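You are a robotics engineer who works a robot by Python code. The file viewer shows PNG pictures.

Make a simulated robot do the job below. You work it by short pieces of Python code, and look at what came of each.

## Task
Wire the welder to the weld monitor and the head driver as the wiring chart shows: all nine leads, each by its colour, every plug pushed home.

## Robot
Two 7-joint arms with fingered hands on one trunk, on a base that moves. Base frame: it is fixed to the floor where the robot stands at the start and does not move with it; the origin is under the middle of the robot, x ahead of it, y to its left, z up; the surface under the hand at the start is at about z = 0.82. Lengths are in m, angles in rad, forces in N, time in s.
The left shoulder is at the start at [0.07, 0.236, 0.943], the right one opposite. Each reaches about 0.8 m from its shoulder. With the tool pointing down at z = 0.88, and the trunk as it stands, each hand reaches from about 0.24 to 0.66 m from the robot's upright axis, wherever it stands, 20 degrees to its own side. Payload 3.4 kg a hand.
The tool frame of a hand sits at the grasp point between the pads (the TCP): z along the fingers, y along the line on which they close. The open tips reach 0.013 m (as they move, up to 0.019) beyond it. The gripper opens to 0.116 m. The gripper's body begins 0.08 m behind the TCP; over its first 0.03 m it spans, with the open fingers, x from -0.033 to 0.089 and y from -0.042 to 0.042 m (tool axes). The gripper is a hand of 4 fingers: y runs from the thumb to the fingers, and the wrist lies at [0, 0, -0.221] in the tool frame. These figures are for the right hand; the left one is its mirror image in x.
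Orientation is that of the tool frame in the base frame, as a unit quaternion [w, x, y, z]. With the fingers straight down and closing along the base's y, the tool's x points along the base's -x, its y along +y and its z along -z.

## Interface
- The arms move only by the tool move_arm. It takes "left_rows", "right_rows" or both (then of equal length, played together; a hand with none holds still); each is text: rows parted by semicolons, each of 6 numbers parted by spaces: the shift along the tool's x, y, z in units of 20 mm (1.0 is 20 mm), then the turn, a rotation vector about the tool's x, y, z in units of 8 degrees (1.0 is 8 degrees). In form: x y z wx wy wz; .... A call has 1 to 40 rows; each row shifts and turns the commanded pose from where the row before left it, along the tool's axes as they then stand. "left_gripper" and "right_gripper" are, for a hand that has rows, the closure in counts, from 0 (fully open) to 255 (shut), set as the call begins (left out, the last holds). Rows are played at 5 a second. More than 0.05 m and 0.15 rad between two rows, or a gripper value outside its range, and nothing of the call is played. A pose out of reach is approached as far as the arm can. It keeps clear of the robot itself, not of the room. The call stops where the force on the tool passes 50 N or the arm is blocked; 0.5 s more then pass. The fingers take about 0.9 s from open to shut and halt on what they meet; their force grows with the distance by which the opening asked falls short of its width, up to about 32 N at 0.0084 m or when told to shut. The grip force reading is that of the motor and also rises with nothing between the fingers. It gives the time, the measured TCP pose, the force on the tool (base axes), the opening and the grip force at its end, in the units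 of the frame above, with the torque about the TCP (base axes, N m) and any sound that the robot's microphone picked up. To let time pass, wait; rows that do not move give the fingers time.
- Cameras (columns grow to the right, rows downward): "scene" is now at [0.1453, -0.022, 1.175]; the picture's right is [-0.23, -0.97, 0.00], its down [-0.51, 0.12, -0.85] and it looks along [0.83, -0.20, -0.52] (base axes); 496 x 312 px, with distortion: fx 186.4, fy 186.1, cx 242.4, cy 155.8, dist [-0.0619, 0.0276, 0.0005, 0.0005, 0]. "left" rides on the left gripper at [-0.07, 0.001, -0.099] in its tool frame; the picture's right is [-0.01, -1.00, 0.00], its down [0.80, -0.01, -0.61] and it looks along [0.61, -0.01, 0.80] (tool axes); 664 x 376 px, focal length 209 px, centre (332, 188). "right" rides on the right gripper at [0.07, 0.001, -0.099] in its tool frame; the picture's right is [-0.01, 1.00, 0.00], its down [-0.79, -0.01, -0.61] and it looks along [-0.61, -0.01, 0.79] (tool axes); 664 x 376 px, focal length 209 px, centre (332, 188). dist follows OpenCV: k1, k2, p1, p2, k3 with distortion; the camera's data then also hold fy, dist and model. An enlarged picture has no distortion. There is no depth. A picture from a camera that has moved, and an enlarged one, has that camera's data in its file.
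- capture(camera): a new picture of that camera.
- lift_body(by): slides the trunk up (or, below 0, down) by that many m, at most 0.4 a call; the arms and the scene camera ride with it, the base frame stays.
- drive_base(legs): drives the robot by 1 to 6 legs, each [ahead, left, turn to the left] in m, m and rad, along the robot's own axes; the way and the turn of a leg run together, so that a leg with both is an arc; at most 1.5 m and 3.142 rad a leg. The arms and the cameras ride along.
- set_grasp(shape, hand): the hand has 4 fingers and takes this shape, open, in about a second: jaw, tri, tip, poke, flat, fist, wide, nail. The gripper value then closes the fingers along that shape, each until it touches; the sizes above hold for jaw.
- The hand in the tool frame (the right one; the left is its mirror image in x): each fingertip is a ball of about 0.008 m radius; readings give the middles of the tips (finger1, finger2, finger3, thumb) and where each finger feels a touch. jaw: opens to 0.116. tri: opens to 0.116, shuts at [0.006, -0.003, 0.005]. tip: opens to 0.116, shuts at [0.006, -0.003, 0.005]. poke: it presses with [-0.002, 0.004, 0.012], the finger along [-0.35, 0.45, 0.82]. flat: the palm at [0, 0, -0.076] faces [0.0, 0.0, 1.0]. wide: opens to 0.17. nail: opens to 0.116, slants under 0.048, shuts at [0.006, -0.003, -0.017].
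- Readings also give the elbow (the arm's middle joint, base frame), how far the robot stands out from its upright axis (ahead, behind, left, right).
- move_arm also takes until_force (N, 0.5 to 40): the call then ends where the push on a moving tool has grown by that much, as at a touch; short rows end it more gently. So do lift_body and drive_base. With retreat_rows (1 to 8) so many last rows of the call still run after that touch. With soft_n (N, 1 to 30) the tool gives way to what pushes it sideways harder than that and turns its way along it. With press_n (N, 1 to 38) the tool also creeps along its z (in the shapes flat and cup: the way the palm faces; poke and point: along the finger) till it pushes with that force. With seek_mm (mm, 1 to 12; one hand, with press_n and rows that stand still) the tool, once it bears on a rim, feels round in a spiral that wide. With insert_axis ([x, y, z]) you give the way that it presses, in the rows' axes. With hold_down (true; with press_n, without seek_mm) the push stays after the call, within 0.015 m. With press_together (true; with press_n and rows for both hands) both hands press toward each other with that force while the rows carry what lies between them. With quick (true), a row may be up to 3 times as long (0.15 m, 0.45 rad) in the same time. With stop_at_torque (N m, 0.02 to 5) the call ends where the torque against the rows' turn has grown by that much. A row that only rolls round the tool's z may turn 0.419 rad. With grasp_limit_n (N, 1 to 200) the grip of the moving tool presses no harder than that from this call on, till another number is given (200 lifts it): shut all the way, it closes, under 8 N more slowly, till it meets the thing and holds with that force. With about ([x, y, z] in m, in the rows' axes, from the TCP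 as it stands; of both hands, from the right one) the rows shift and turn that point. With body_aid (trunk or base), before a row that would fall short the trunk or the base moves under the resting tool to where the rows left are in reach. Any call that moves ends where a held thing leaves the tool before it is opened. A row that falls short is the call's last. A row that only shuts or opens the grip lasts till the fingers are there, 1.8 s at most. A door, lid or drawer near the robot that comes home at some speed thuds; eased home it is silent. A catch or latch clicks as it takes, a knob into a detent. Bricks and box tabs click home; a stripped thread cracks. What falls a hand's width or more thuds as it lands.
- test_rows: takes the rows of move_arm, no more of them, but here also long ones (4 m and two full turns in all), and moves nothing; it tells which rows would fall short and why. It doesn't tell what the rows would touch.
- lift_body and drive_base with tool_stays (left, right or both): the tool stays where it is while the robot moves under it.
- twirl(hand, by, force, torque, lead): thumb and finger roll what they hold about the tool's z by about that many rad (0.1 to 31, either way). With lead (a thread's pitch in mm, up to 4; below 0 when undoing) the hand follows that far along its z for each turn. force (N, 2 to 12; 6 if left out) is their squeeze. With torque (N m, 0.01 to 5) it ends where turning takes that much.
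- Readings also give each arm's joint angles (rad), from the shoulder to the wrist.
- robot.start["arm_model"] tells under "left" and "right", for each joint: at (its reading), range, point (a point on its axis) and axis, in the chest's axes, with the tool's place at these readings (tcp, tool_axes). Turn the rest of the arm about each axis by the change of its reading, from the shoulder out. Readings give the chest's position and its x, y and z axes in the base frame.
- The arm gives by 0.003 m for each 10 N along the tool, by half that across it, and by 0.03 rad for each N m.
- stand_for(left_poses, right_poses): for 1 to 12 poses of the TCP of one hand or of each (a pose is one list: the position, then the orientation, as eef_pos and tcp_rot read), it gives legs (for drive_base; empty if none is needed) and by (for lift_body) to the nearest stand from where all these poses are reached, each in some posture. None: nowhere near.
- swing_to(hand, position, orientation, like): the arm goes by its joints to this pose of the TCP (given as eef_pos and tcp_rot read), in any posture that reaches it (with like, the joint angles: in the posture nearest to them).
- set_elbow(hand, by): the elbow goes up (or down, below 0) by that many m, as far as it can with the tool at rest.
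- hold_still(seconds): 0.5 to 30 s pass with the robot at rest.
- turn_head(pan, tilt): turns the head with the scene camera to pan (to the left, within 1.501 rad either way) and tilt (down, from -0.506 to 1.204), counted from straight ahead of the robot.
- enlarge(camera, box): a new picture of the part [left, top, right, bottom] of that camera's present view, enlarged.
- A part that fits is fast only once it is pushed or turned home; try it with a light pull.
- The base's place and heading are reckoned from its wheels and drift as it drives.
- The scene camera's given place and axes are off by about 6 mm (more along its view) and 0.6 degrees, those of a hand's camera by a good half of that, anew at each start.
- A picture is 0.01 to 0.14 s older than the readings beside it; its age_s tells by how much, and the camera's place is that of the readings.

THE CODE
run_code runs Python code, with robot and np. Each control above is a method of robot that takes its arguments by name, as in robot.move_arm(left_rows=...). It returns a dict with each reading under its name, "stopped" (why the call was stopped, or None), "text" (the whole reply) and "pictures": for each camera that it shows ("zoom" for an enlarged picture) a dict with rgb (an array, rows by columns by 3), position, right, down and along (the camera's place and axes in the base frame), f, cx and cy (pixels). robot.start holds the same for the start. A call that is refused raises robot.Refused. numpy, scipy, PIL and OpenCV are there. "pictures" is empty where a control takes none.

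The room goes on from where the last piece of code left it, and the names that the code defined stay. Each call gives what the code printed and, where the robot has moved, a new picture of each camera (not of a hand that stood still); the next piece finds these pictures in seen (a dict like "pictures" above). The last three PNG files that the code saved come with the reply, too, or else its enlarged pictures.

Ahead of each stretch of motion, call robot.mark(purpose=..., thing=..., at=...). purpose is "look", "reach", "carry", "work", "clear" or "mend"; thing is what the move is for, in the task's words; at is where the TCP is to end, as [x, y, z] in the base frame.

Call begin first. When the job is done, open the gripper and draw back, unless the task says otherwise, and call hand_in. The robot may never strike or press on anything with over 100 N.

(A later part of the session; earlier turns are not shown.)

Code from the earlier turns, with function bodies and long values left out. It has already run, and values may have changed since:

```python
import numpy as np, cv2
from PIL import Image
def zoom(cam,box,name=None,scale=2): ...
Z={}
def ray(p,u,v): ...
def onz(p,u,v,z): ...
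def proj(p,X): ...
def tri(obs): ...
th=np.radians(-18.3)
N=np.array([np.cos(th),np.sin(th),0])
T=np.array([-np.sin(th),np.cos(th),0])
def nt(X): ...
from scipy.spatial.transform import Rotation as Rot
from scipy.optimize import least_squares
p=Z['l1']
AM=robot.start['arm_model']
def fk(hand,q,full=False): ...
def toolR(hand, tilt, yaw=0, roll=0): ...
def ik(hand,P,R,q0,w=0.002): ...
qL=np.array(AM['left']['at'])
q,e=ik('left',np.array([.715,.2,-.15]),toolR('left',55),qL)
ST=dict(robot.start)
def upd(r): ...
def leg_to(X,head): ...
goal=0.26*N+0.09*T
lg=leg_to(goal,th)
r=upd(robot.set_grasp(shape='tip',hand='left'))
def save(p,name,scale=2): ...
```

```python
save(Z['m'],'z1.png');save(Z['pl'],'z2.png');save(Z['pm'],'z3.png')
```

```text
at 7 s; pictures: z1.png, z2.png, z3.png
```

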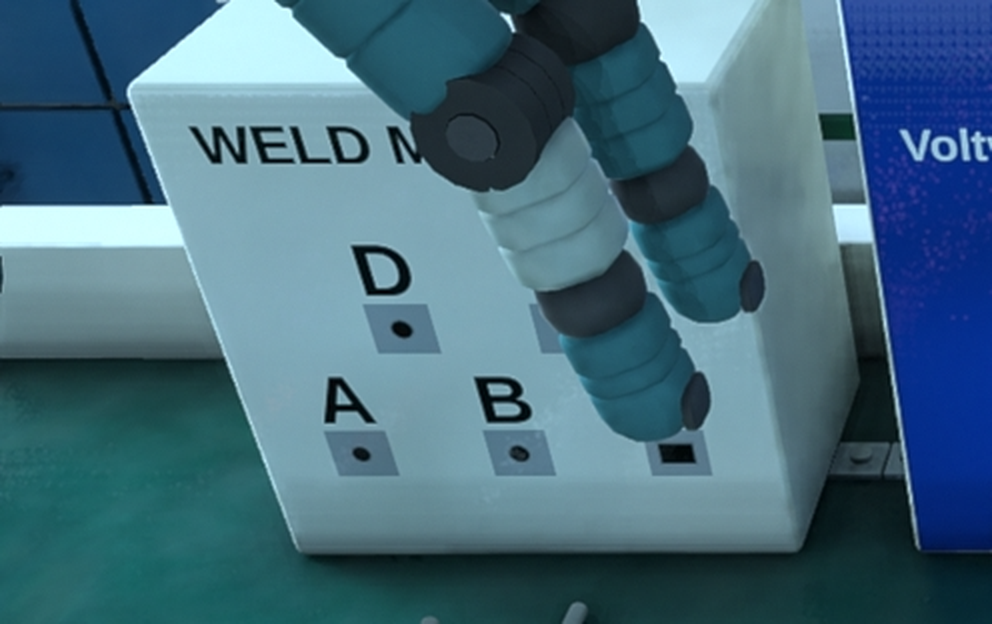

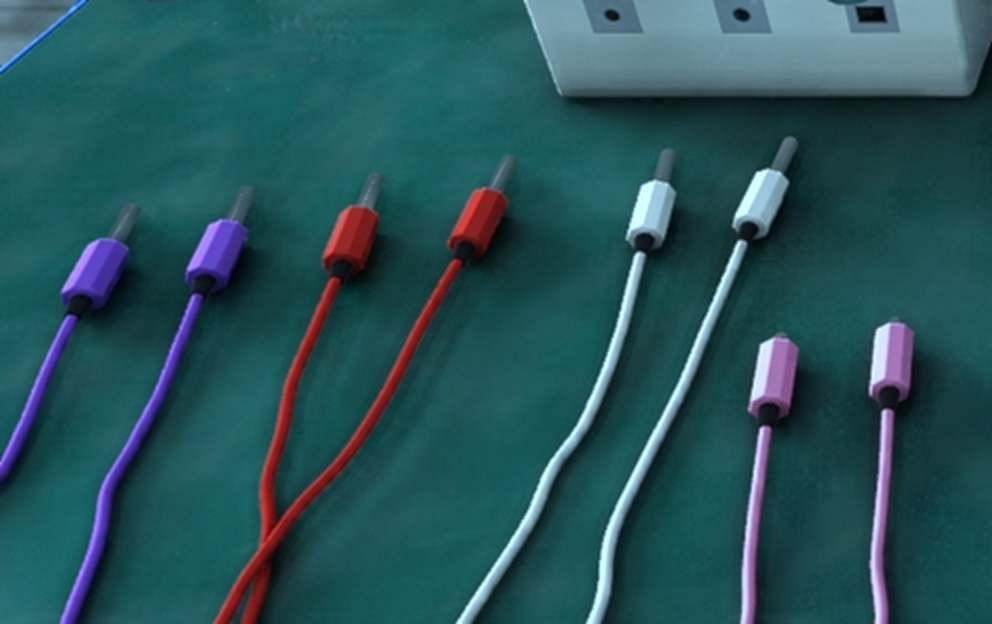

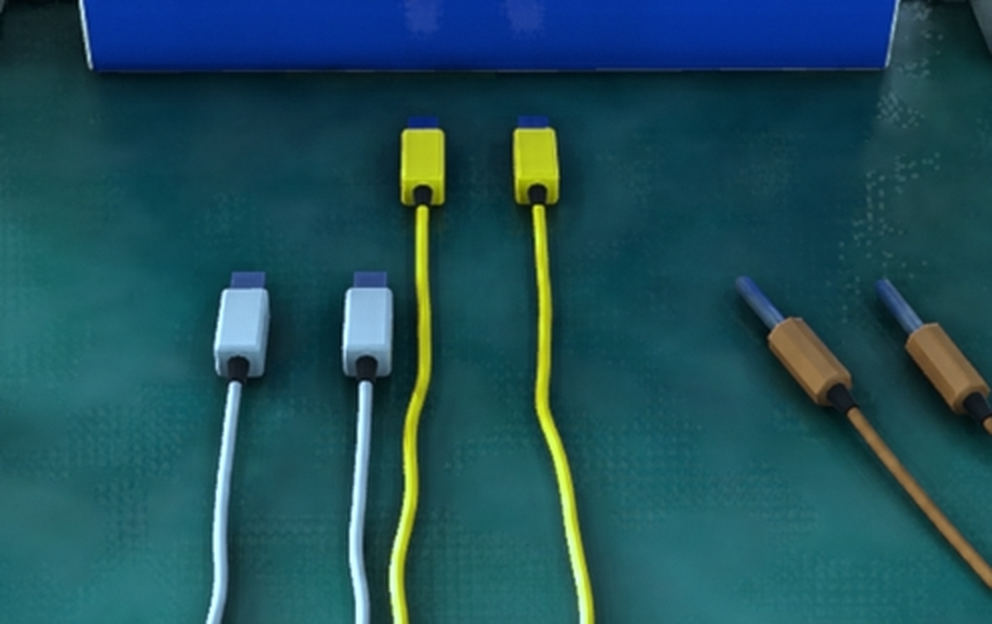

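```python
save(Z['Rd'],'z1.png');save(Z['Rw'],'z2.png');save(Z['Rm'],'z3.png')
```

```text
at 7 s; pictures: z1.png, z2.png, z3.png
```

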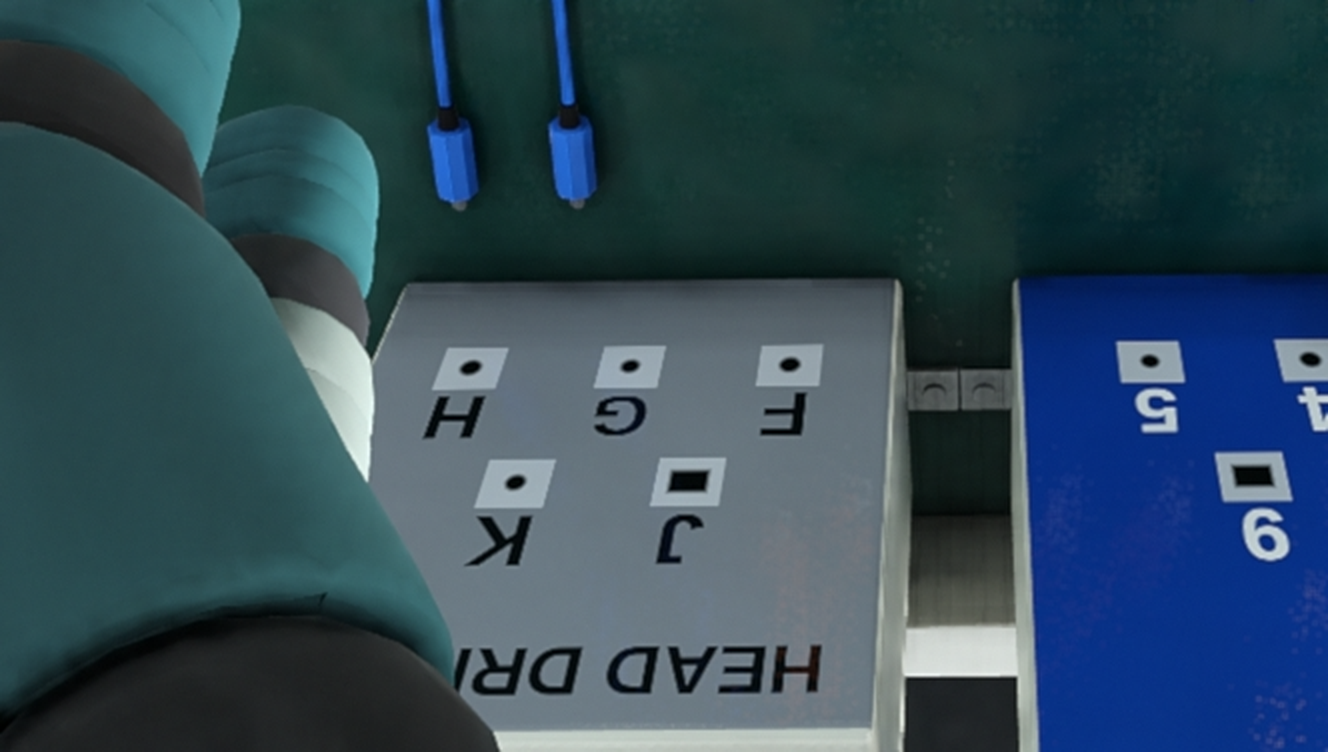

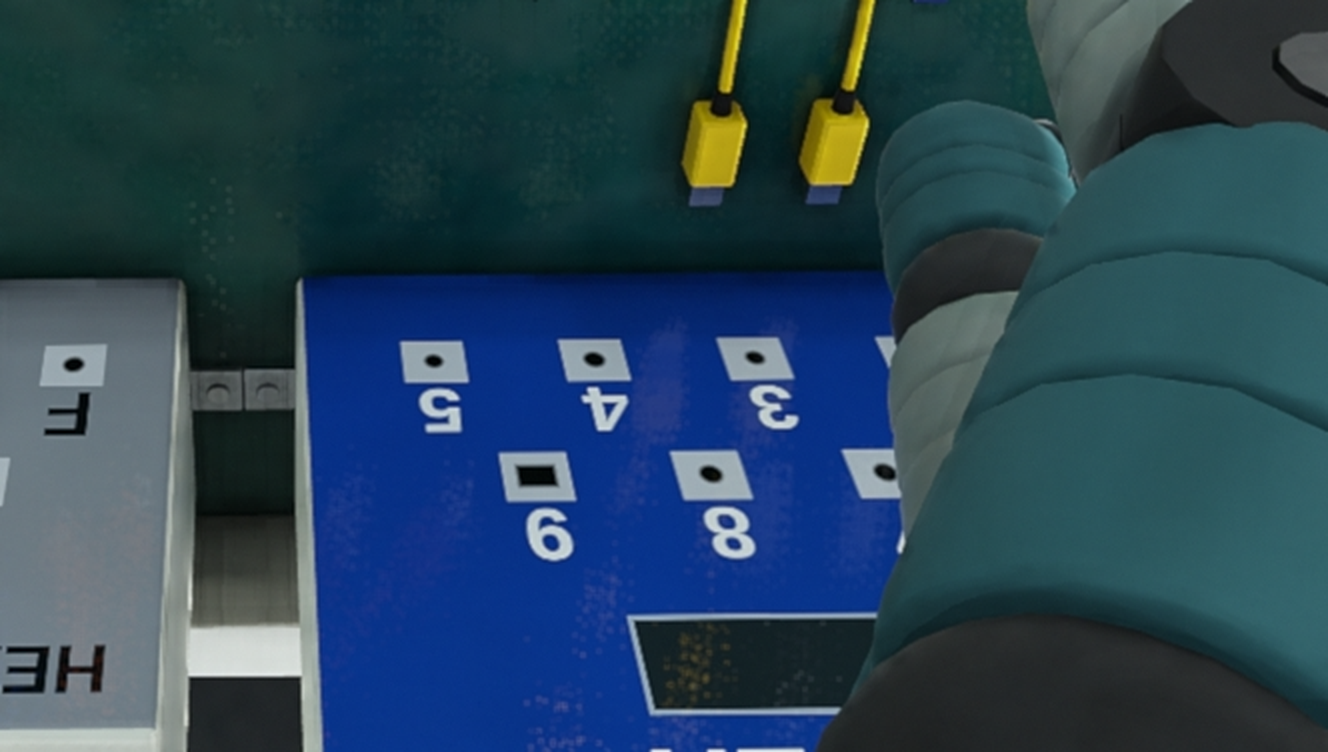

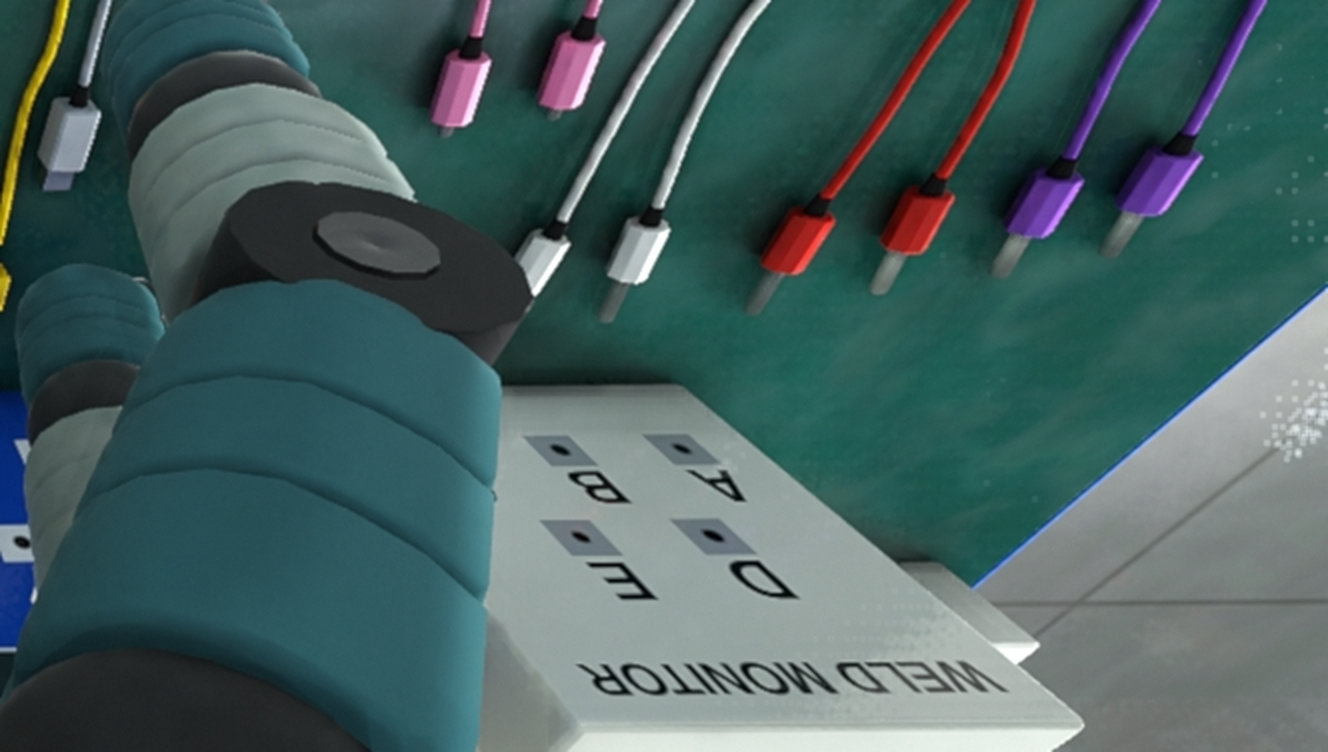

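```python
save(Z['Rp'],'z1.png');save(Z['Ry'],'z2.png');save(Z['pr'],'z3.png')
```

```text
at 7 s; pictures: z1.png, z2.png, z3.png
```

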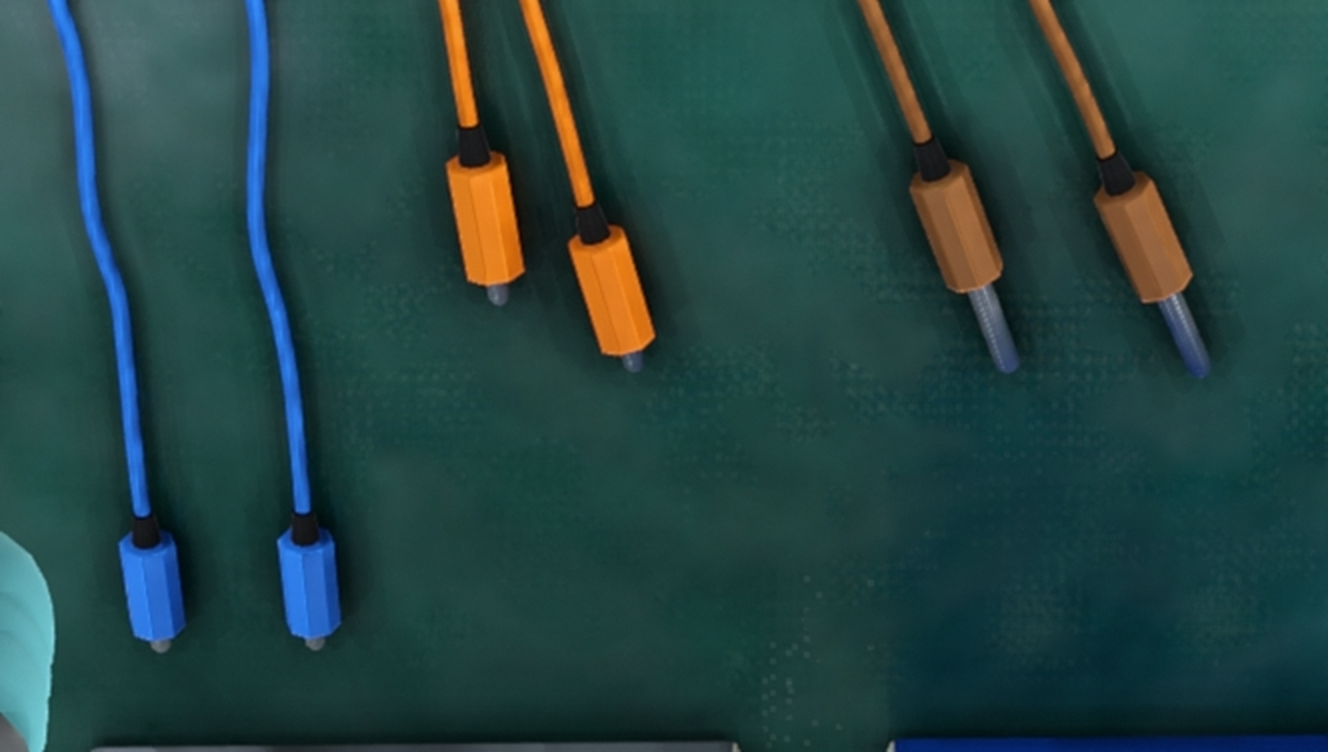

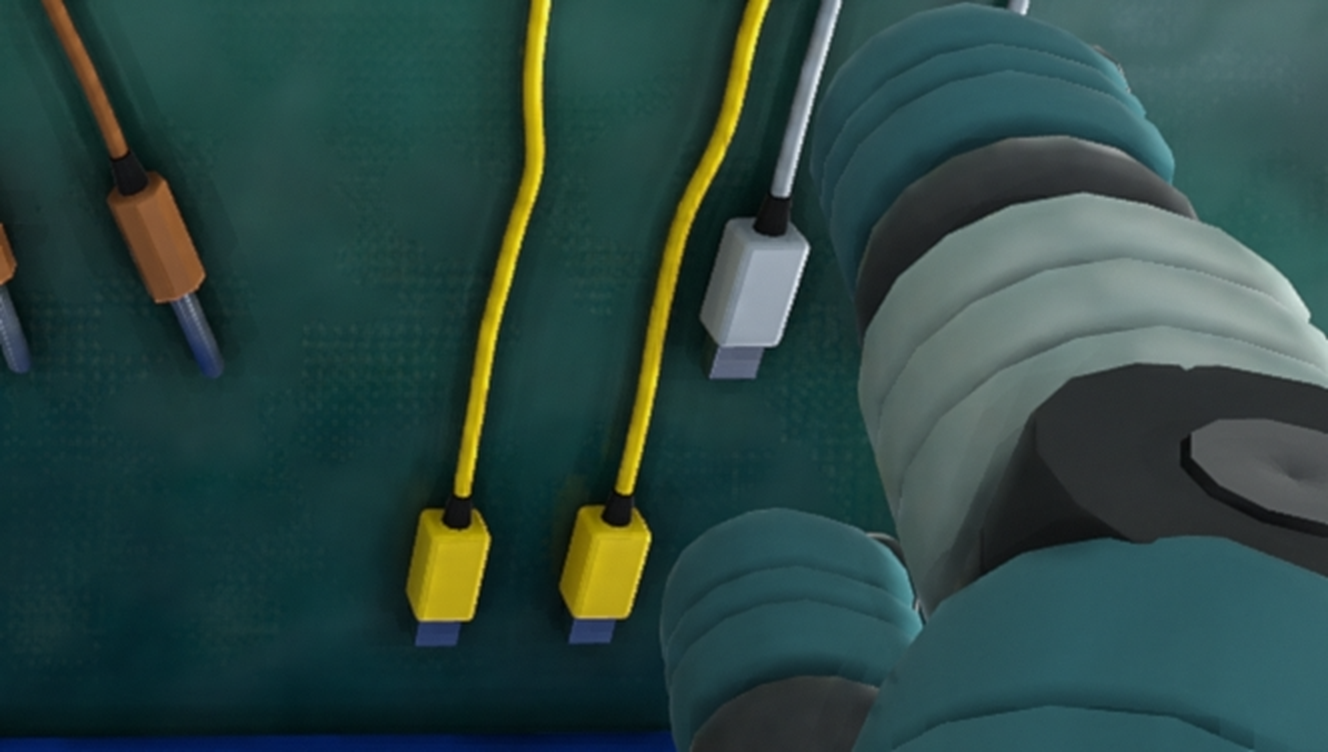

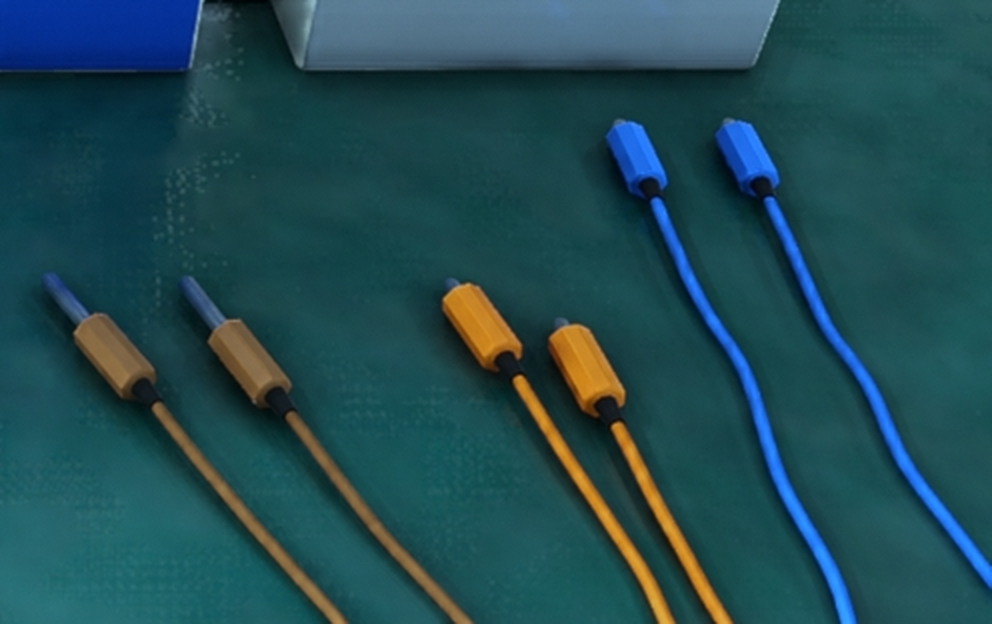

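```python
def h(u,v): return (u+.5)/2-.5,(v+.5)/2-.5
man={'w':{'1':(176,449),'2':(333,449),'3':(490,448),'4':(647,448),'5':(803,447),'6':(246,325),'7':(409,324),'8':(573,324),'9':(736,324)},
'd':{'F':(299,449),'G':(455,449),'H':(611,449),'J':(411,325),'K':(574,325)},
'm':{'A':(361,454),'B':(519,454),'C':(677,454),'D':(402,329)},
'Rd':{'H':(470,367),'G':(630,366),'F':(790,365),'K':(515,482),'J':(688,481),'5':(1150,361),'9':(1253,476)},
'Rw':{'F':(73,365),'5':(433,361),'4':(594,359),'3':(755,357),'9':(537,476),'8':(711,474)},
'Rm':{'A':(682,449),'B':(562,450),'D':(713,535),'E':(581,537)},
'b':{'1':(435,300),'2':(548,303),'3':(663,307),'6':(488,197),'7':(606,200),'8':(725,203),'C':(184,292),'B':(73,288),'E':(113,187)},
'c':{'F':(445,258),'G':(555,262),'J':(518,162)},'a':{'A':(676,45),'B':(814,49),'C':(953,54)}}
def refine(p,u,v,r=9):
    g=p['rgb'].astype(float).mean(2)
    for _ in range(3):
        iu,iv=int(round(u)),int(round(v))
        w=g[iv-r:iv+r+1,iu-r:iu+r+1];lo=np.percentile(w,3);hi=np.percentile(w,70)
        m=np.clip((hi-w)/(hi-lo)-.3,0,.6);yy,xx=np.mgrid[-r:r+1,-r:r+1]
        u,v=iu+(m*xx).sum()/m.sum(),iv+(m*yy).sum()/m.sum()
    return u,v
for s in '123456789ABCDEFGHJK':
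    ob=[(Z[k],*h(*man[k][s])) for k in man if s in man[k]]
    X,e=tri(ob);print(s,nt(X),e)
def seg(p,a,b,z=.828):
    A,B=onz(p,*h(*a),z),onz(p,*h(*b),z);return round(np.linalg.norm(A-B)*1000,1)
print('brown len',seg(Z['Rp'],(937,175),(976,283)),'pin',seg(Z['Rp'],(976,283),(1011,372)),'w',seg(Z['Rp'],(925,240),(986,220)),'pin d',seg(Z['Rp'],(985,335),(1007,327)))
print('blue len',seg(Z['Rp'],(305,543),(313,628)),'pin',seg(Z['Rp'],(313,628),(316,650)),'w',seg(Z['Rp'],(280,585),(338,583)))
print('yel top len',seg(Z['Ry'],(460,535),(448,620),.836),'w',seg(Z['pm'],(401,165),(445,165)),seg(Z['pm'],(345,330),(392,330)),'blade',seg(Z['pm'],(353,280),(386,280)))
```

```text
1 [1.0202 0.195  0.8647] [array([ 1.7, -0.3]), array([-1.3,  0.2])]
2 [1.0196 0.1354 0.865 ] [array([ 1.6, -0.3]), array([-1.2,  0.2])]
3 [1.0221 0.0766 0.8647] [array([ 0.4, -1.6]), array([-3. , -2.3]), array([-2.1, -0.7])]
4 [1.023  0.0178 0.8645] [array([-1.1, -2. ]), array([-1.4, -2. ])]
5 [ 1.0246 -0.0417  0.864 ] [array([-1.5, -2.4]), array([-1.1, -1.2]), array([-0.7, -1.2])]
6 [1.0191 0.1648 0.9198] [array([ 1.8, -0.3]), array([-1.3,  0.2])]
7 [1.0212 0.1054 0.919 ] [array([ 2. , -0.5]), array([-1.5,  0.3])]
8 [1.0218 0.0465 0.9198] [array([ 0.6, -2. ]), array([-3.4, -2.9]), array([-2.4, -0.7])]
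9 [ 1.0236 -0.0116  0.9196] [array([-1.6, -3.2]), array([-1. , -1.7]), array([-1.1, -1.7])]
A [1.0205 0.4493 0.8661] [array([ 1.2, -2.5]), array([-2.3, -2.2]), array([-2.3, -0.7])]
B [1.0195 0.3887 0.8665] [array([ 1.6, -2.3]), array([-3.1, -2.5]), array([-1.3, -0.6]), array([-1.7, -0.7])]
C [1.0157 0.3273 0.8668] [array([ 2.3, -0.1]), array([-1.1, -0.1]), array([-0.7,  0.1])]
D [1.0212 0.4212 0.9202] [array([-0.9, -2.3]), array([-1.7, -1.8])]
E [1.0206 0.3591 0.9215] [array([-2.8, -1.5]), array([-1.4, -1.6])]
F [ 1.0269 -0.1781  0.8622] [array([ 0. , -2.1]), array([-1.8, -1. ]), array([-1.4, -1. ]), array([-2.4,  0.2])]
G [ 1.0276 -0.2389  0.8612] [array([ 0.4, -1.6]), array([-1.7, -1.1]), array([-1.6,  0.5])]
H [ 1.0318 -0.301   0.8573] [array([-0.8, -0.6]), array([-0.7, -0.6])]
J [ 1.0275 -0.2089  0.9165] [array([ 0.1, -1.7]), array([-2.1, -1.5]), array([-1.6,  0.3])]
K [ 1.0304 -0.27    0.9141] [array([-1.1, -1.1]), array([-1. , -1.2])]
brown len 31.6 pin 28.2 w 15.8 pin d 6.0
blue len 30.5 pin 8.2 w 16.4
yel top len 29.8 w 16.9 16.2 blade 11.7
at 7 s; pictures: none, as the robot has not moved
```

```python
from scipy.spatial.transform import Slerp
from scipy.interpolate import PchipInterpolator
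th=np.radians(-18.1)
N=np.array([np.cos(th),np.sin(th),0]);T=np.array([-np.sin(th),np.cos(th),0]);U=np.array([0,0,1.])
RW=np.stack([N,T,U],1)
def nt(X): return RW.T@np.asarray(X,float)
def bs(w): return RW@np.asarray(w,float)
def q2R(q): return Rot.from_quat([q[1],q[2],q[3],q[0]]).as_matrix()
def R2q(R): x,y,z,w=Rot.from_matrix(R).as_quat();return [float(w),float(x),float(y),float(z)]
def pose(hand):  # in bench frame
    return nt(ST[hand+'_eef_pos']),RW.T@q2R(ST[hand+'_tcp_rot'])
def path(hand,wps,step=0.03,astep=0.12,start=None,nmin=1,n=None,ease=True):
    P0,R0_=start if start is not None else pose(hand)
    Ps=[P0]+[np.asarray(w[0],float) for w in wps];Rs=[R0_]
    for w in wps: Rs.append(Rs[-1] if w[1] is None else w[1])
    s=[0]
    for i in range(1,len(Ps)):
        st=wps[i-1][2] if len(wps[i-1])>2 else step
        s.append(s[-1]+max(np.linalg.norm(Ps[i]-Ps[i-1])/st,Rot.from_matrix(Rs[i-1].T@Rs[i]).magnitude()/astep,1e-3))
    s=np.array(s)
    f=PchipInterpolator(s,np.array(Ps),axis=0) if len(s)>2 else (lambda u:np.outer(1-u/s[-1],Ps[0])+np.outer(u/s[-1],Ps[1]))
    sl=Slerp(s,Rot.from_matrix(np.array(Rs)))
    k=n or max(nmin,int(np.ceil(s[-1]))+(1 if ease and s[-1]>3 else 0))
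    while True:
        w=np.ones(k)
        if ease and k>=4: w[0]=w[-1]=.5
        u=np.clip(np.r_[0,np.cumsum(w)]/w.sum()*s[-1],0,s[-1])
        PP=f(u);RR=sl(u).as_matrix()
        ok=max(np.linalg.norm(np.diff(PP,axis=0),axis=1))<.049 and max(Rot.from_matrix(RR[i].T@RR[i+1]).magnitude() for i in range(k))<.148
        if ok: break
        k+=1
    return [np.r_[RR[i].T@(PP[i+1]-PP[i])/.02,Rot.from_matrix(RR[i].T@RR[i+1]).as_rotvec()/np.radians(8)] for i in range(k)]
def txt(rows): return '; '.join(' '.join('%.4f'%v for v in r) for r in rows)
def ang(hand):
    P,R=pose(hand);z=R[:,2];y=R[:,1]*np.sign(R[1,1])
    yaw=np.degrees(np.arctan2(-y[0],y[1]));f=np.array([np.cos(np.radians(yaw)),np.sin(np.radians(yaw)),0])
    return np.round([np.degrees(np.arctan2(z@f,-z[2])),yaw,np.degrees(np.arcsin(y[2]))],2)
def rep(hand,r=None):
    P,R=pose(hand)
    print(hand,'P',P,'tilt/yaw/roll',ang(hand),'F',nt(ST[hand+'_contact_force']).round(1),'w',ST[hand+'_width'],'gf',ST[hand+'_finger_force'],'elb',nt(ST[hand+'_elbow']).round(2),'t',ST['clock'])
    if r is not None:
        if r['stopped']: print('STOPPED',r['stopped'])
        known=('clock','left_','right_','trunk','robot x','stands','chest','head')
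        ex=[l for l in r['text'].split('\n') if not l.startswith(known) or 'touch' in l or 'mean' in l]
        if ex: print(ex)
def go(hand,wps,grip=None,step=.03,astep=.12,pad=0,nmin=1,quiet=False,**kw):
    rows=path(hand,wps,step,astep,nmin=nmin)+[np.zeros(6)]*pad
    a={hand+'_rows':txt(rows)}
    if grip is not None: a[hand+'_gripper']=int(grip)
    r=upd(robot.move_arm(**a,**kw))
    if not quiet or r['stopped']: rep(hand,r)
    return r
def test(hand,wps,**k):
    rows=path(hand,wps,**k);r=robot.test_rows(**{hand+'_rows':txt(rows)});print(len(rows),'rows:',r['text'][:600]);return r
def mark(purpose,thing,w): robot.mark(purpose=purpose,thing=thing,at=[float(v) for v in bs(w)])
def plugpos(p,back,front,z=.828):
    A,B=nt(onz(p,*h(*back),z)),nt(onz(p,*h(*front),z));d=B-A
    return A,np.degrees(np.arctan2(d[1],d[0])),np.linalg.norm(d)
for n_,k,b,f in [('wL','pl',(645,238),(668,152)),('wR','pl',(748,229),(791,140)),('wL','Rm',(650,224),(606,320))]:
    print(n_,plugpos(Z[k],b,f))
print(pose('left'),ang('left'))
test('left',[((.90,.36,.94),toolR('left',50,-12))]);
```

```text
wL (array([0.9087, 0.3984, 0.828 ]), np.float64(11.395142119299063), np.float64(0.05828353890439817))
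wR (array([0.914 , 0.3572, 0.828 ]), np.float64(0.33388929321725497), np.float64(0.06004412676081081))
wL (array([0.9156, 0.4008, 0.828 ]), np.float64(11.199100409665235), np.float64(0.05864811620292767))
(array([0.6822, 0.2594, 1.1279]), array([[-1.    ,  0.0055, -0.002 ],
       [ 0.0055,  1.    , -0.0003],
       [ 0.002 , -0.0003, -1.    ]])) [-0.11 -0.32 -0.02]
12 rows: every row is in reach
left fingertips at the last pose, as now bent (base frame): [[1.013, 0.111, 0.953], [0.992, 0.124, 0.924], [0.926, 0.01, 0.924], [0.947, -0.003, 0.953]]
at 7 s; pictures: scene
```

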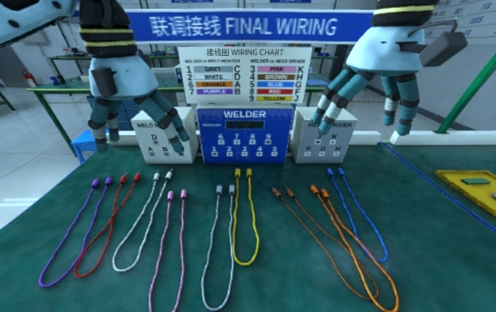

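```python
mark('reach','white lead, first plug',(.895,.357,.915))
r=go('left',[((.895,.357,.915),toolR('left',50,0))],grip=165)
print(r['text'])
```

```text
left P [0.894  0.3562 0.9163] tilt/yaw/roll [49.97 -0.07 -0.04] F [-0.6  0.8 -0.4] w 0.0405 gf 0.2 elb [0.48 0.54 1.09] t 11.0
["left joints allow a turn about the tool's z of: [2.793, -3.665]"]
clock: 11.0
left_eef_pos: [0.9604, 0.0608, 0.9163]
left_tcp_rot: [0.417, 0.143, 0.895, -0.067]
left_contact_force: [-0.3, 0.9, -0.4]
left_torque: [0.03, -0.03, -0.01]
left_width: 0.0405
left_finger_force: 0.2
left_shape: tip
left_fingertips: [[-0.0184, 0.0282, 0.0045], [0.0189, 0.0272, 0.0046], [0.0186, -0.0284, 0.0058], [-0.0187, -0.0279, 0.0053]]
left_joint angles: [1.874, 1.049, -1.913, 1.847, -2.194, 0.902, -0.494]
left_elbow: [0.6292, 0.3642, 1.0931]
right_eef_pos: [0.6157, -0.3162, 1.1617]
right_tcp_rot: [0.0, 0.16, 0.987, 0.0]
right_contact_force: [-0.2, 1.2, 0.5]
right_torque: [0.02, 0.01, -0.01]
right_width: 0.1159
right_finger_force: 0.1
right_shape: tip
right_fingertips: [[0.0189, 0.0662, 0.0047], [-0.0189, 0.0666, 0.005], [-0.0192, -0.0664, 0.0051], [0.0193, -0.0665, 0.0044]]
right_joint angles: [2.482, 0.609, -1.812, 1.349, -0.892, 2.012, 2.374]
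right_elbow: [0.3675, -0.42, 1.2386]
left joints allow a turn about the tool's z of: [2.793, -3.665]
trunk travel left (down, up): [-0.559, 0.381]
robot x, y, heading: [0.2743, 0.001, -0.318]
stands out: [0.664, 0.263, 0.531, 0.441]
chest position: [0.2748, 0.001, 1.0519]
chest axes: [[0.9486, -0.3165, -0.0026], [0.3165, 0.9486, -0.0004], [0.0026, -0.0005, 1.0]]
head pan, tilt: [0.0, 0.6]
at 11 s; pictures: scene, left
```

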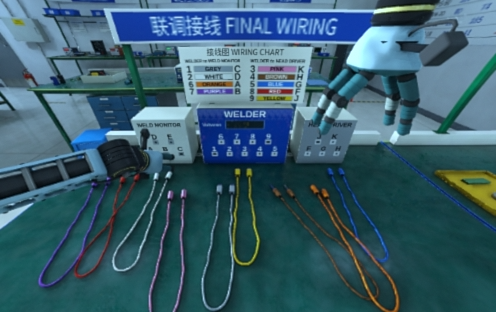

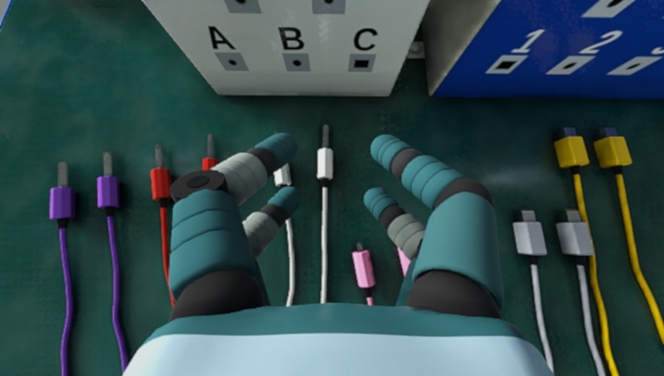

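```python
ZL,ZU=0.865,0.920
GRID={}
for i,s in enumerate('12345'): GRID[s]=('w',.12-.06*i,0)
for i,s in enumerate('6789'): GRID[s]=('w',.09-.06*i,1)
for i,s in enumerate('ABC'): GRID[s]=('m',.06-.06*i,0)
for i,s in enumerate('DE'): GRID[s]=('m',.03-.06*i,1)
for i,s in enumerate('FGH'): GRID[s]=('d',.06-.06*i,0)
for i,s in enumerate('JK'): GRID[s]=('d',.03-.06*i,1)
# panel model in bench frame: n, t, z, yaw(deg), roll(deg), pitch scale, row gap, monitor dt, driver dt, monitor dn, driver dn
PM=np.array([1.022,0.073,0.865,0.,0.,1.,0.055,.314,-.314,0,0])
def sock(s,pm=None):
    pm=PM if pm is None else pm
    d,dt,row=GRID[s]
    v=np.array([{'w':0,'m':pm[9],'d':pm[10]}[d],dt*pm[5]+{'w':0,'m':pm[7],'d':pm[8]}[d],row*pm[6]])
    return pm[:3]+Rot.from_euler('zx',[pm[3],pm[4]],degrees=True).apply(v)
CAL={'left':np.zeros(6),'right':np.zeros(6),'scene':np.zeros(6)}  # shift (m) and turn (rad) in camera axes
def cor(p,cam,c=None):
    c=CAL[cam] if c is None else c
    A=np.stack([p['right'],p['down'],p['along']],1);u,_,vt=np.linalg.svd(A);A=u@vt
    q=dict(p);q['position']=np.array(p['position'])+A@c[:3];A=A@Rot.from_rotvec(c[3:]).as_matrix()
    q['right'],q['down'],q['along']=A.T;return q
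def projv(p,Xw):
    X=np.asarray(Xw,float)@RW.T-p['position'];z=X@p['along']
    return np.stack([p['f']*(X@p['right'])/z+p['cx'],p['f']*(X@p['down'])/z+p['cy']],-1)
def rectify(p,c,e1,e2,h1,h2,res):
    a=np.arange(-h1,h1+res/2,res);b=np.arange(-h2,h2+res/2,res)
    X=np.asarray(c)+a[None,:,None]*np.asarray(e1)+b[:,None,None]*np.asarray(e2)
    uv=projv(p,X).astype(np.float32)
    return cv2.remap(p['rgb'],uv[...,0],uv[...,1],cv2.INTER_CUBIC,borderValue=0)
def zoom_at(cam,base,Xw,wpx):
    H,W=base['rgb'].shape[:2]
    u,v=proj(cor(base,cam),bs(Xw));hp=wpx*H/W
    if not(0<u<W and 0<v<H): return None
    l=int(np.clip(u-wpx/2,0,W-wpx));t=int(np.clip(v-hp/2,0,H-hp))
    return zoom(cam,[l,t,int(l+wpx),int(round(t+hp))])
PLATE=.024
def find_plate(p,cam,s,search=.008):
    pc=cor(p,cam);c=sock(s);res=.0002;hh=PLATE/2+search+.002
    im=rectify(pc,c,(0,-1,0),(0,0,-1),hh,hh,res)
    g=cv2.GaussianBlur(im[...,1].astype(np.float32)*.5+im[...,0]*.5,(0,0),1.2)
    sg=-1 if GRID[s][0]=='m' else 1
    gx=sg*cv2.Sobel(g,cv2.CV_32F,1,0)/8;gy=sg*cv2.Sobel(g,cv2.CV_32F,0,1)/8
    k=int(round(PLATE/2/res));m=im.shape[0]//2;S=int(search/res);L=2*(k-8)+1
    bx=cv2.blur(np.clip(gx,-12,12),(1,L));by=cv2.blur(np.clip(gy,-12,12),(L,1))
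    dx=cv2.dilate(bx,np.ones((1,5)));ex=cv2.dilate(-bx,np.ones((1,5)));dy=cv2.dilate(by,np.ones((5,1)));ey=cv2.dilate(-by,np.ones((5,1)))
    sl=lambda A,oy,ox:A[m-S+oy:m+S+1+oy,m-S+ox:m+S+1+ox]
    parts=[sl(dx,0,-k),sl(ex,0,k),sl(dy,-k,0),sl(ey,k,0)]
    sc=sum(parts)+2*np.min(parts,0);iy,ix=np.unravel_index(sc.argmax(),sc.shape);cy,cx=m-S+iy,m-S+ix
    def pk(prof,c0):
        w=np.clip(prof[c0-6:c0+7],0,None);w=np.clip(w-.4*w.max(),0,None);return c0+(w*np.arange(-6,7)).sum()/max(w.sum(),1e-9),prof[c0-6:c0+7].max()
    px=np.median(gx[cy-k+8:cy+k-7],0);py=np.median(gy[:,cx-k+8:cx+k-7],1)
    (l,q1),(r_,q2),(t,q3),(b,q4)=pk(px,cx-k),pk(-px,cx+k),pk(py,cy-k),pk(-py,cy+k)
    X=c+np.array([0,-((l+r_)/2-m),-((t+b)/2-m)])*res
    vis=im.copy();cv2.rectangle(vis,(int(l),int(t)),(int(r_),int(b)),(255,0,0),1);cv2.putText(vis,s,(3,18),0,.6,(255,255,0),2)
    return dict(s=s,cam=cam,p={a:v for a,v in p.items() if a!='rgb'},uv=projv(pc,X),off=X-c,size=((r_-l)*res,(b-t)*res),q=min(q1,q2,q3,q4),vis=vis)
def sheet(ims,name,cols=5):
    H=max(i.shape[0] for i in ims);W=max(i.shape[1] for i in ims);cols=min(cols,len(ims));rows=-(-len(ims)//cols)
    o=np.zeros((rows*H,cols*W,3),np.uint8)
    for k,i in enumerate(ims): o[k//cols*H:k//cols*H+i.shape[0],k%cols*W:k%cols*W+i.shape[1]]=i
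    Image.fromarray(o).save(name)
def measure(cam,names,wpx=130,search=.008,name='z1.png',base=None):
    base=base or robot.capture(camera=cam)['pictures'][cam];out=[]
    for s in names:
        p=zoom_at(cam,base,sock(s),wpx)
        if p is None: continue
        o=find_plate(p,cam,s,search);o['stand']=STAND;out.append(o)
        print(s,'off',(o['off'][1:]*1000).round(1),'size',(np.array(o['size'])*1000).round(1),'q',round(float(o['q']),1))
    if name and out: sheet([o['vis'] for o in out],name)
    return out
STAND=0
ob1=measure('left','ABC123',base=seen['left'])
print()
ob0=[]
for k in ('w','d','m','Rd','Rw','Rm'):
    for s in man[k]:
        o=find_plate(Z[k],'right' if k[0]=='R' else 'scene',s,.014);o['stand']=0;ob0.append(o)
        print(k,s,(o['off'][1:]*1000).round(1),(np.array(o['size'])*1000).round(1),round(float(o['q']),1))
sheet([o['vis'] for o in ob0],'z2.png',7)
Z['Lf']=zoom('left',[230,105,430,240],'z3.png')
POSE1=pose('left');TIPS1=np.array(ST['left_fingertips'])
```

```text
Traceback (most recent call last):
  File "code14", line 72, in <module>
    ob1=measure('left','ABC123',base=seen['left'])
  File "code14", line 67, in measure
    o=find_plate(p,cam,s,search);o['stand']=STAND;out.append(o)
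  File "code14", line 43, in find_plate
    gx=sg*cv2.Sobel(g,cv2.CV_32F,1,0)/8;gy=sg*cv2.Sobel(g,cv2.CV_32F,0,1)/8
          ~~~~~~~~~^^^^^^^^^^^^^^^^^^
cv2.error: OpenCV(4.12.0) /io/opencv/modules/imgproc/src/filter.simd.hpp:3096: error: (-213:The function/feature is not implemented) Unsupported combination of buffer format (=6), and destination format (=5) in function 'getLinearColumnFilter'
at 11 s; pictures: 035_zoom.png
```

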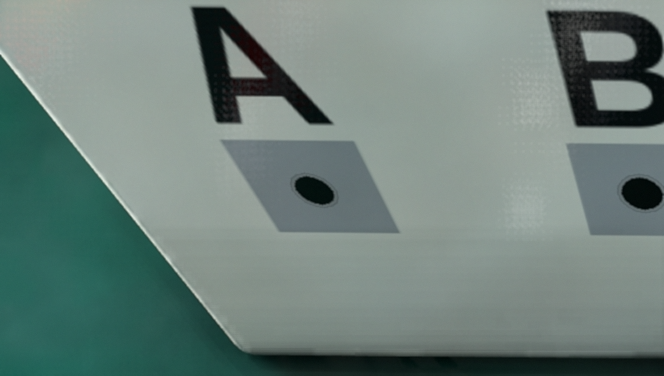

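```python
def find_plate(p,cam,s,search=.008):
    pc=cor(p,cam);c=sock(s);res=.0002;hh=PLATE/2+search+.002
    im=rectify(pc,c,(0,-1,0),(0,0,-1),hh,hh,res)
    g=cv2.GaussianBlur(im[...,:2].astype(np.float32).mean(2),(0,0),1.2)
    sg=-1 if GRID[s][0]=='m' else 1
    gx=sg*cv2.Sobel(g,cv2.CV_32F,1,0)/8;gy=sg*cv2.Sobel(g,cv2.CV_32F,0,1)/8
    k=int(round(PLATE/2/res));m=im.shape[0]//2;S=int(search/res);L=2*(k-8)+1
    bx=cv2.blur(np.clip(gx,-8,8),(1,L));by=cv2.blur(np.clip(gy,-8,8),(L,1))
    dx=cv2.dilate(bx,np.ones((1,5)));ex=cv2.dilate(-bx,np.ones((1,5)));dy=cv2.dilate(by,np.ones((5,1)));ey=cv2.dilate(-by,np.ones((5,1)))
    sl=lambda A,oy,ox:A[m-S+oy:m+S+1+oy,m-S+ox:m+S+1+ox]
    parts=[sl(dx,0,-k),sl(ex,0,k),sl(dy,-k,0),sl(ey,k,0)]
    sc=sum(parts)+2*np.min(parts,0);iy,ix=np.unravel_index(sc.argmax(),sc.shape);cy,cx=m-S+iy,m-S+ix
    def pk(prof,c0):
        w=np.clip(prof[c0-7:c0+8],0,None);w=np.clip(w-.5*w.max(),0,None);return c0+(w*np.arange(-7,8)).sum()/max(w.sum(),1e-9),prof[c0-7:c0+8].max()
    px=np.median(gx[cy-k+8:cy+k-7],0);py=np.median(gy[:,cx-k+8:cx+k-7],1)
    (l,q1),(r_,q2),(t,q3),(b,q4)=pk(px,cx-k),pk(-px,cx+k),pk(py,cy-k),pk(-py,cy+k)
    X=c+np.array([0,-((l+r_)/2-m),-((t+b)/2-m)])*res
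    vis=im.copy();cv2.rectangle(vis,(int(l),int(t)),(int(r_),int(b)),(255,0,0),1);cv2.putText(vis,s,(3,18),0,.6,(255,255,0),2)
    return dict(s=s,cam=cam,p={a:v for a,v in p.items() if a!='rgb'},uv=projv(pc,X),off=X-c,size=((r_-l)*res,(b-t)*res),q=min(q1,q2,q3,q4),vis=vis)
ob1=measure('left','ABC123')
print()
ob0=[]
for k in ('w','d','m','Rd','Rw','Rm'):
    for s in man[k]:
        o=find_plate(Z[k],'right' if k[0]=='R' else 'scene',s,.014);o['stand']=0;ob0.append(o)
        print(k,s,(o['off'][1:]*1000).round(1),(np.array(o['size'])*1000).round(1),round(float(o['q']),1))
sheet([o['vis'] for o in ob0],'z2.png',7)
Z['Lf']=zoom('left',[230,105,430,240],'z3.png')
POSE1=pose('left');TIPS1=np.array(ST['left_fingertips'])
```

```text
A off [3.3 0.2] size [23.6 21.9] q 1.4
B off [ 2.4 -0.6] size [23.7 22. ] q 0.4
C off [ 1.3 -0. ] size [23.7 22.1] q 0.9
1 off [-2.7 -0.8] size [24.1 21.7] q 31.3
2 off [-4.1 -0.7] size [24.1 21.9] q 21.5
3 off [-5.9 -0.9] size [24.2 21.9] q 29.8

w 1 [-0.1 -1.4] [23.5 21.7] 17.3
w 2 [ 0.2 -1.2] [23.5 21.7] 17.6
w 3 [ 0.5 -1.4] [23.4 21.8] 17.4
w 4 [ 0.7 -1.6] [23.5 21.8] 17.0
w 5 [ 1.  -1.6] [23.5 21.7] 17.7
w 6 [-0.  -1.6] [23.4 21.8] 19.8
w 7 [ 0.1 -1.6] [23.6 21.6] 21.1
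w 8 [ 0.5 -1.8] [23.5 21.6] 22.0
w 9 [ 0.7 -2. ] [23.5 21.6] 19.9
d F [0.8 0.2] [23.3 24.6] 0.1
d G [1.1 0.6] [23.3 25.6] 8.1
d H [ 1.4 -0.2] [23.3 24.7] 1.1
d J [0.7 0.1] [23.3 25.5] 4.0
d K [ 1.  -0.5] [23.3 24.2] 3.6
m A [-0.  -0.2] [23.1 21.7] 1.7
m B [ 0.2 -0.1] [23.2 22.4] 3.2
m C [ 0.4 -0.1] [23.1 23. ] 0.2
m D [ 0.1 -0.1] [23.2 23.1] 1.9
Rd H [1.5 3.6] [23.5 24.7] 1.7
Rd G [1.5 4.3] [23.5 26. ] 8.1
Rd F [1.3 3. ] [23.4 22.1] 1.0
Rd K [1.5 3.4] [23.5 24.3] 3.1
Rd J [1.4 4.1] [23.4 25.6] 4.5
Rd 5 [1.8 2.6] [23.6 21.8] 15.5
Rd 9 [1.7 2.4] [23.6 21.9] 14.3
Rw F [1.3 3. ] [23.4 22.1] 0.8
Rw 5 [1.8 2.6] [23.6 21.8] 15.7
Rw 4 [1.4 2.8] [23.6 21.9] 14.7
Rw 3 [1. 3.] [23.6 22.1] 13.0
Rw 9 [1.7 2.4] [23.6 21.9] 14.5
Rw 8 [1.4 2.4] [23.6 21.9] 15.6
Rm A [-2.   4.2] [22.8 21.8] 3.7
Rm B [-1.3  3.5] [22.8 21.9] 1.6
Rm D [-1.3  3.6] [22.8 21.8] 4.3
Rm E [-0.5  3.7] [22.8 21.8] 2.4
at 11 s; pictures: z1.png, z2.png, z3.png
```

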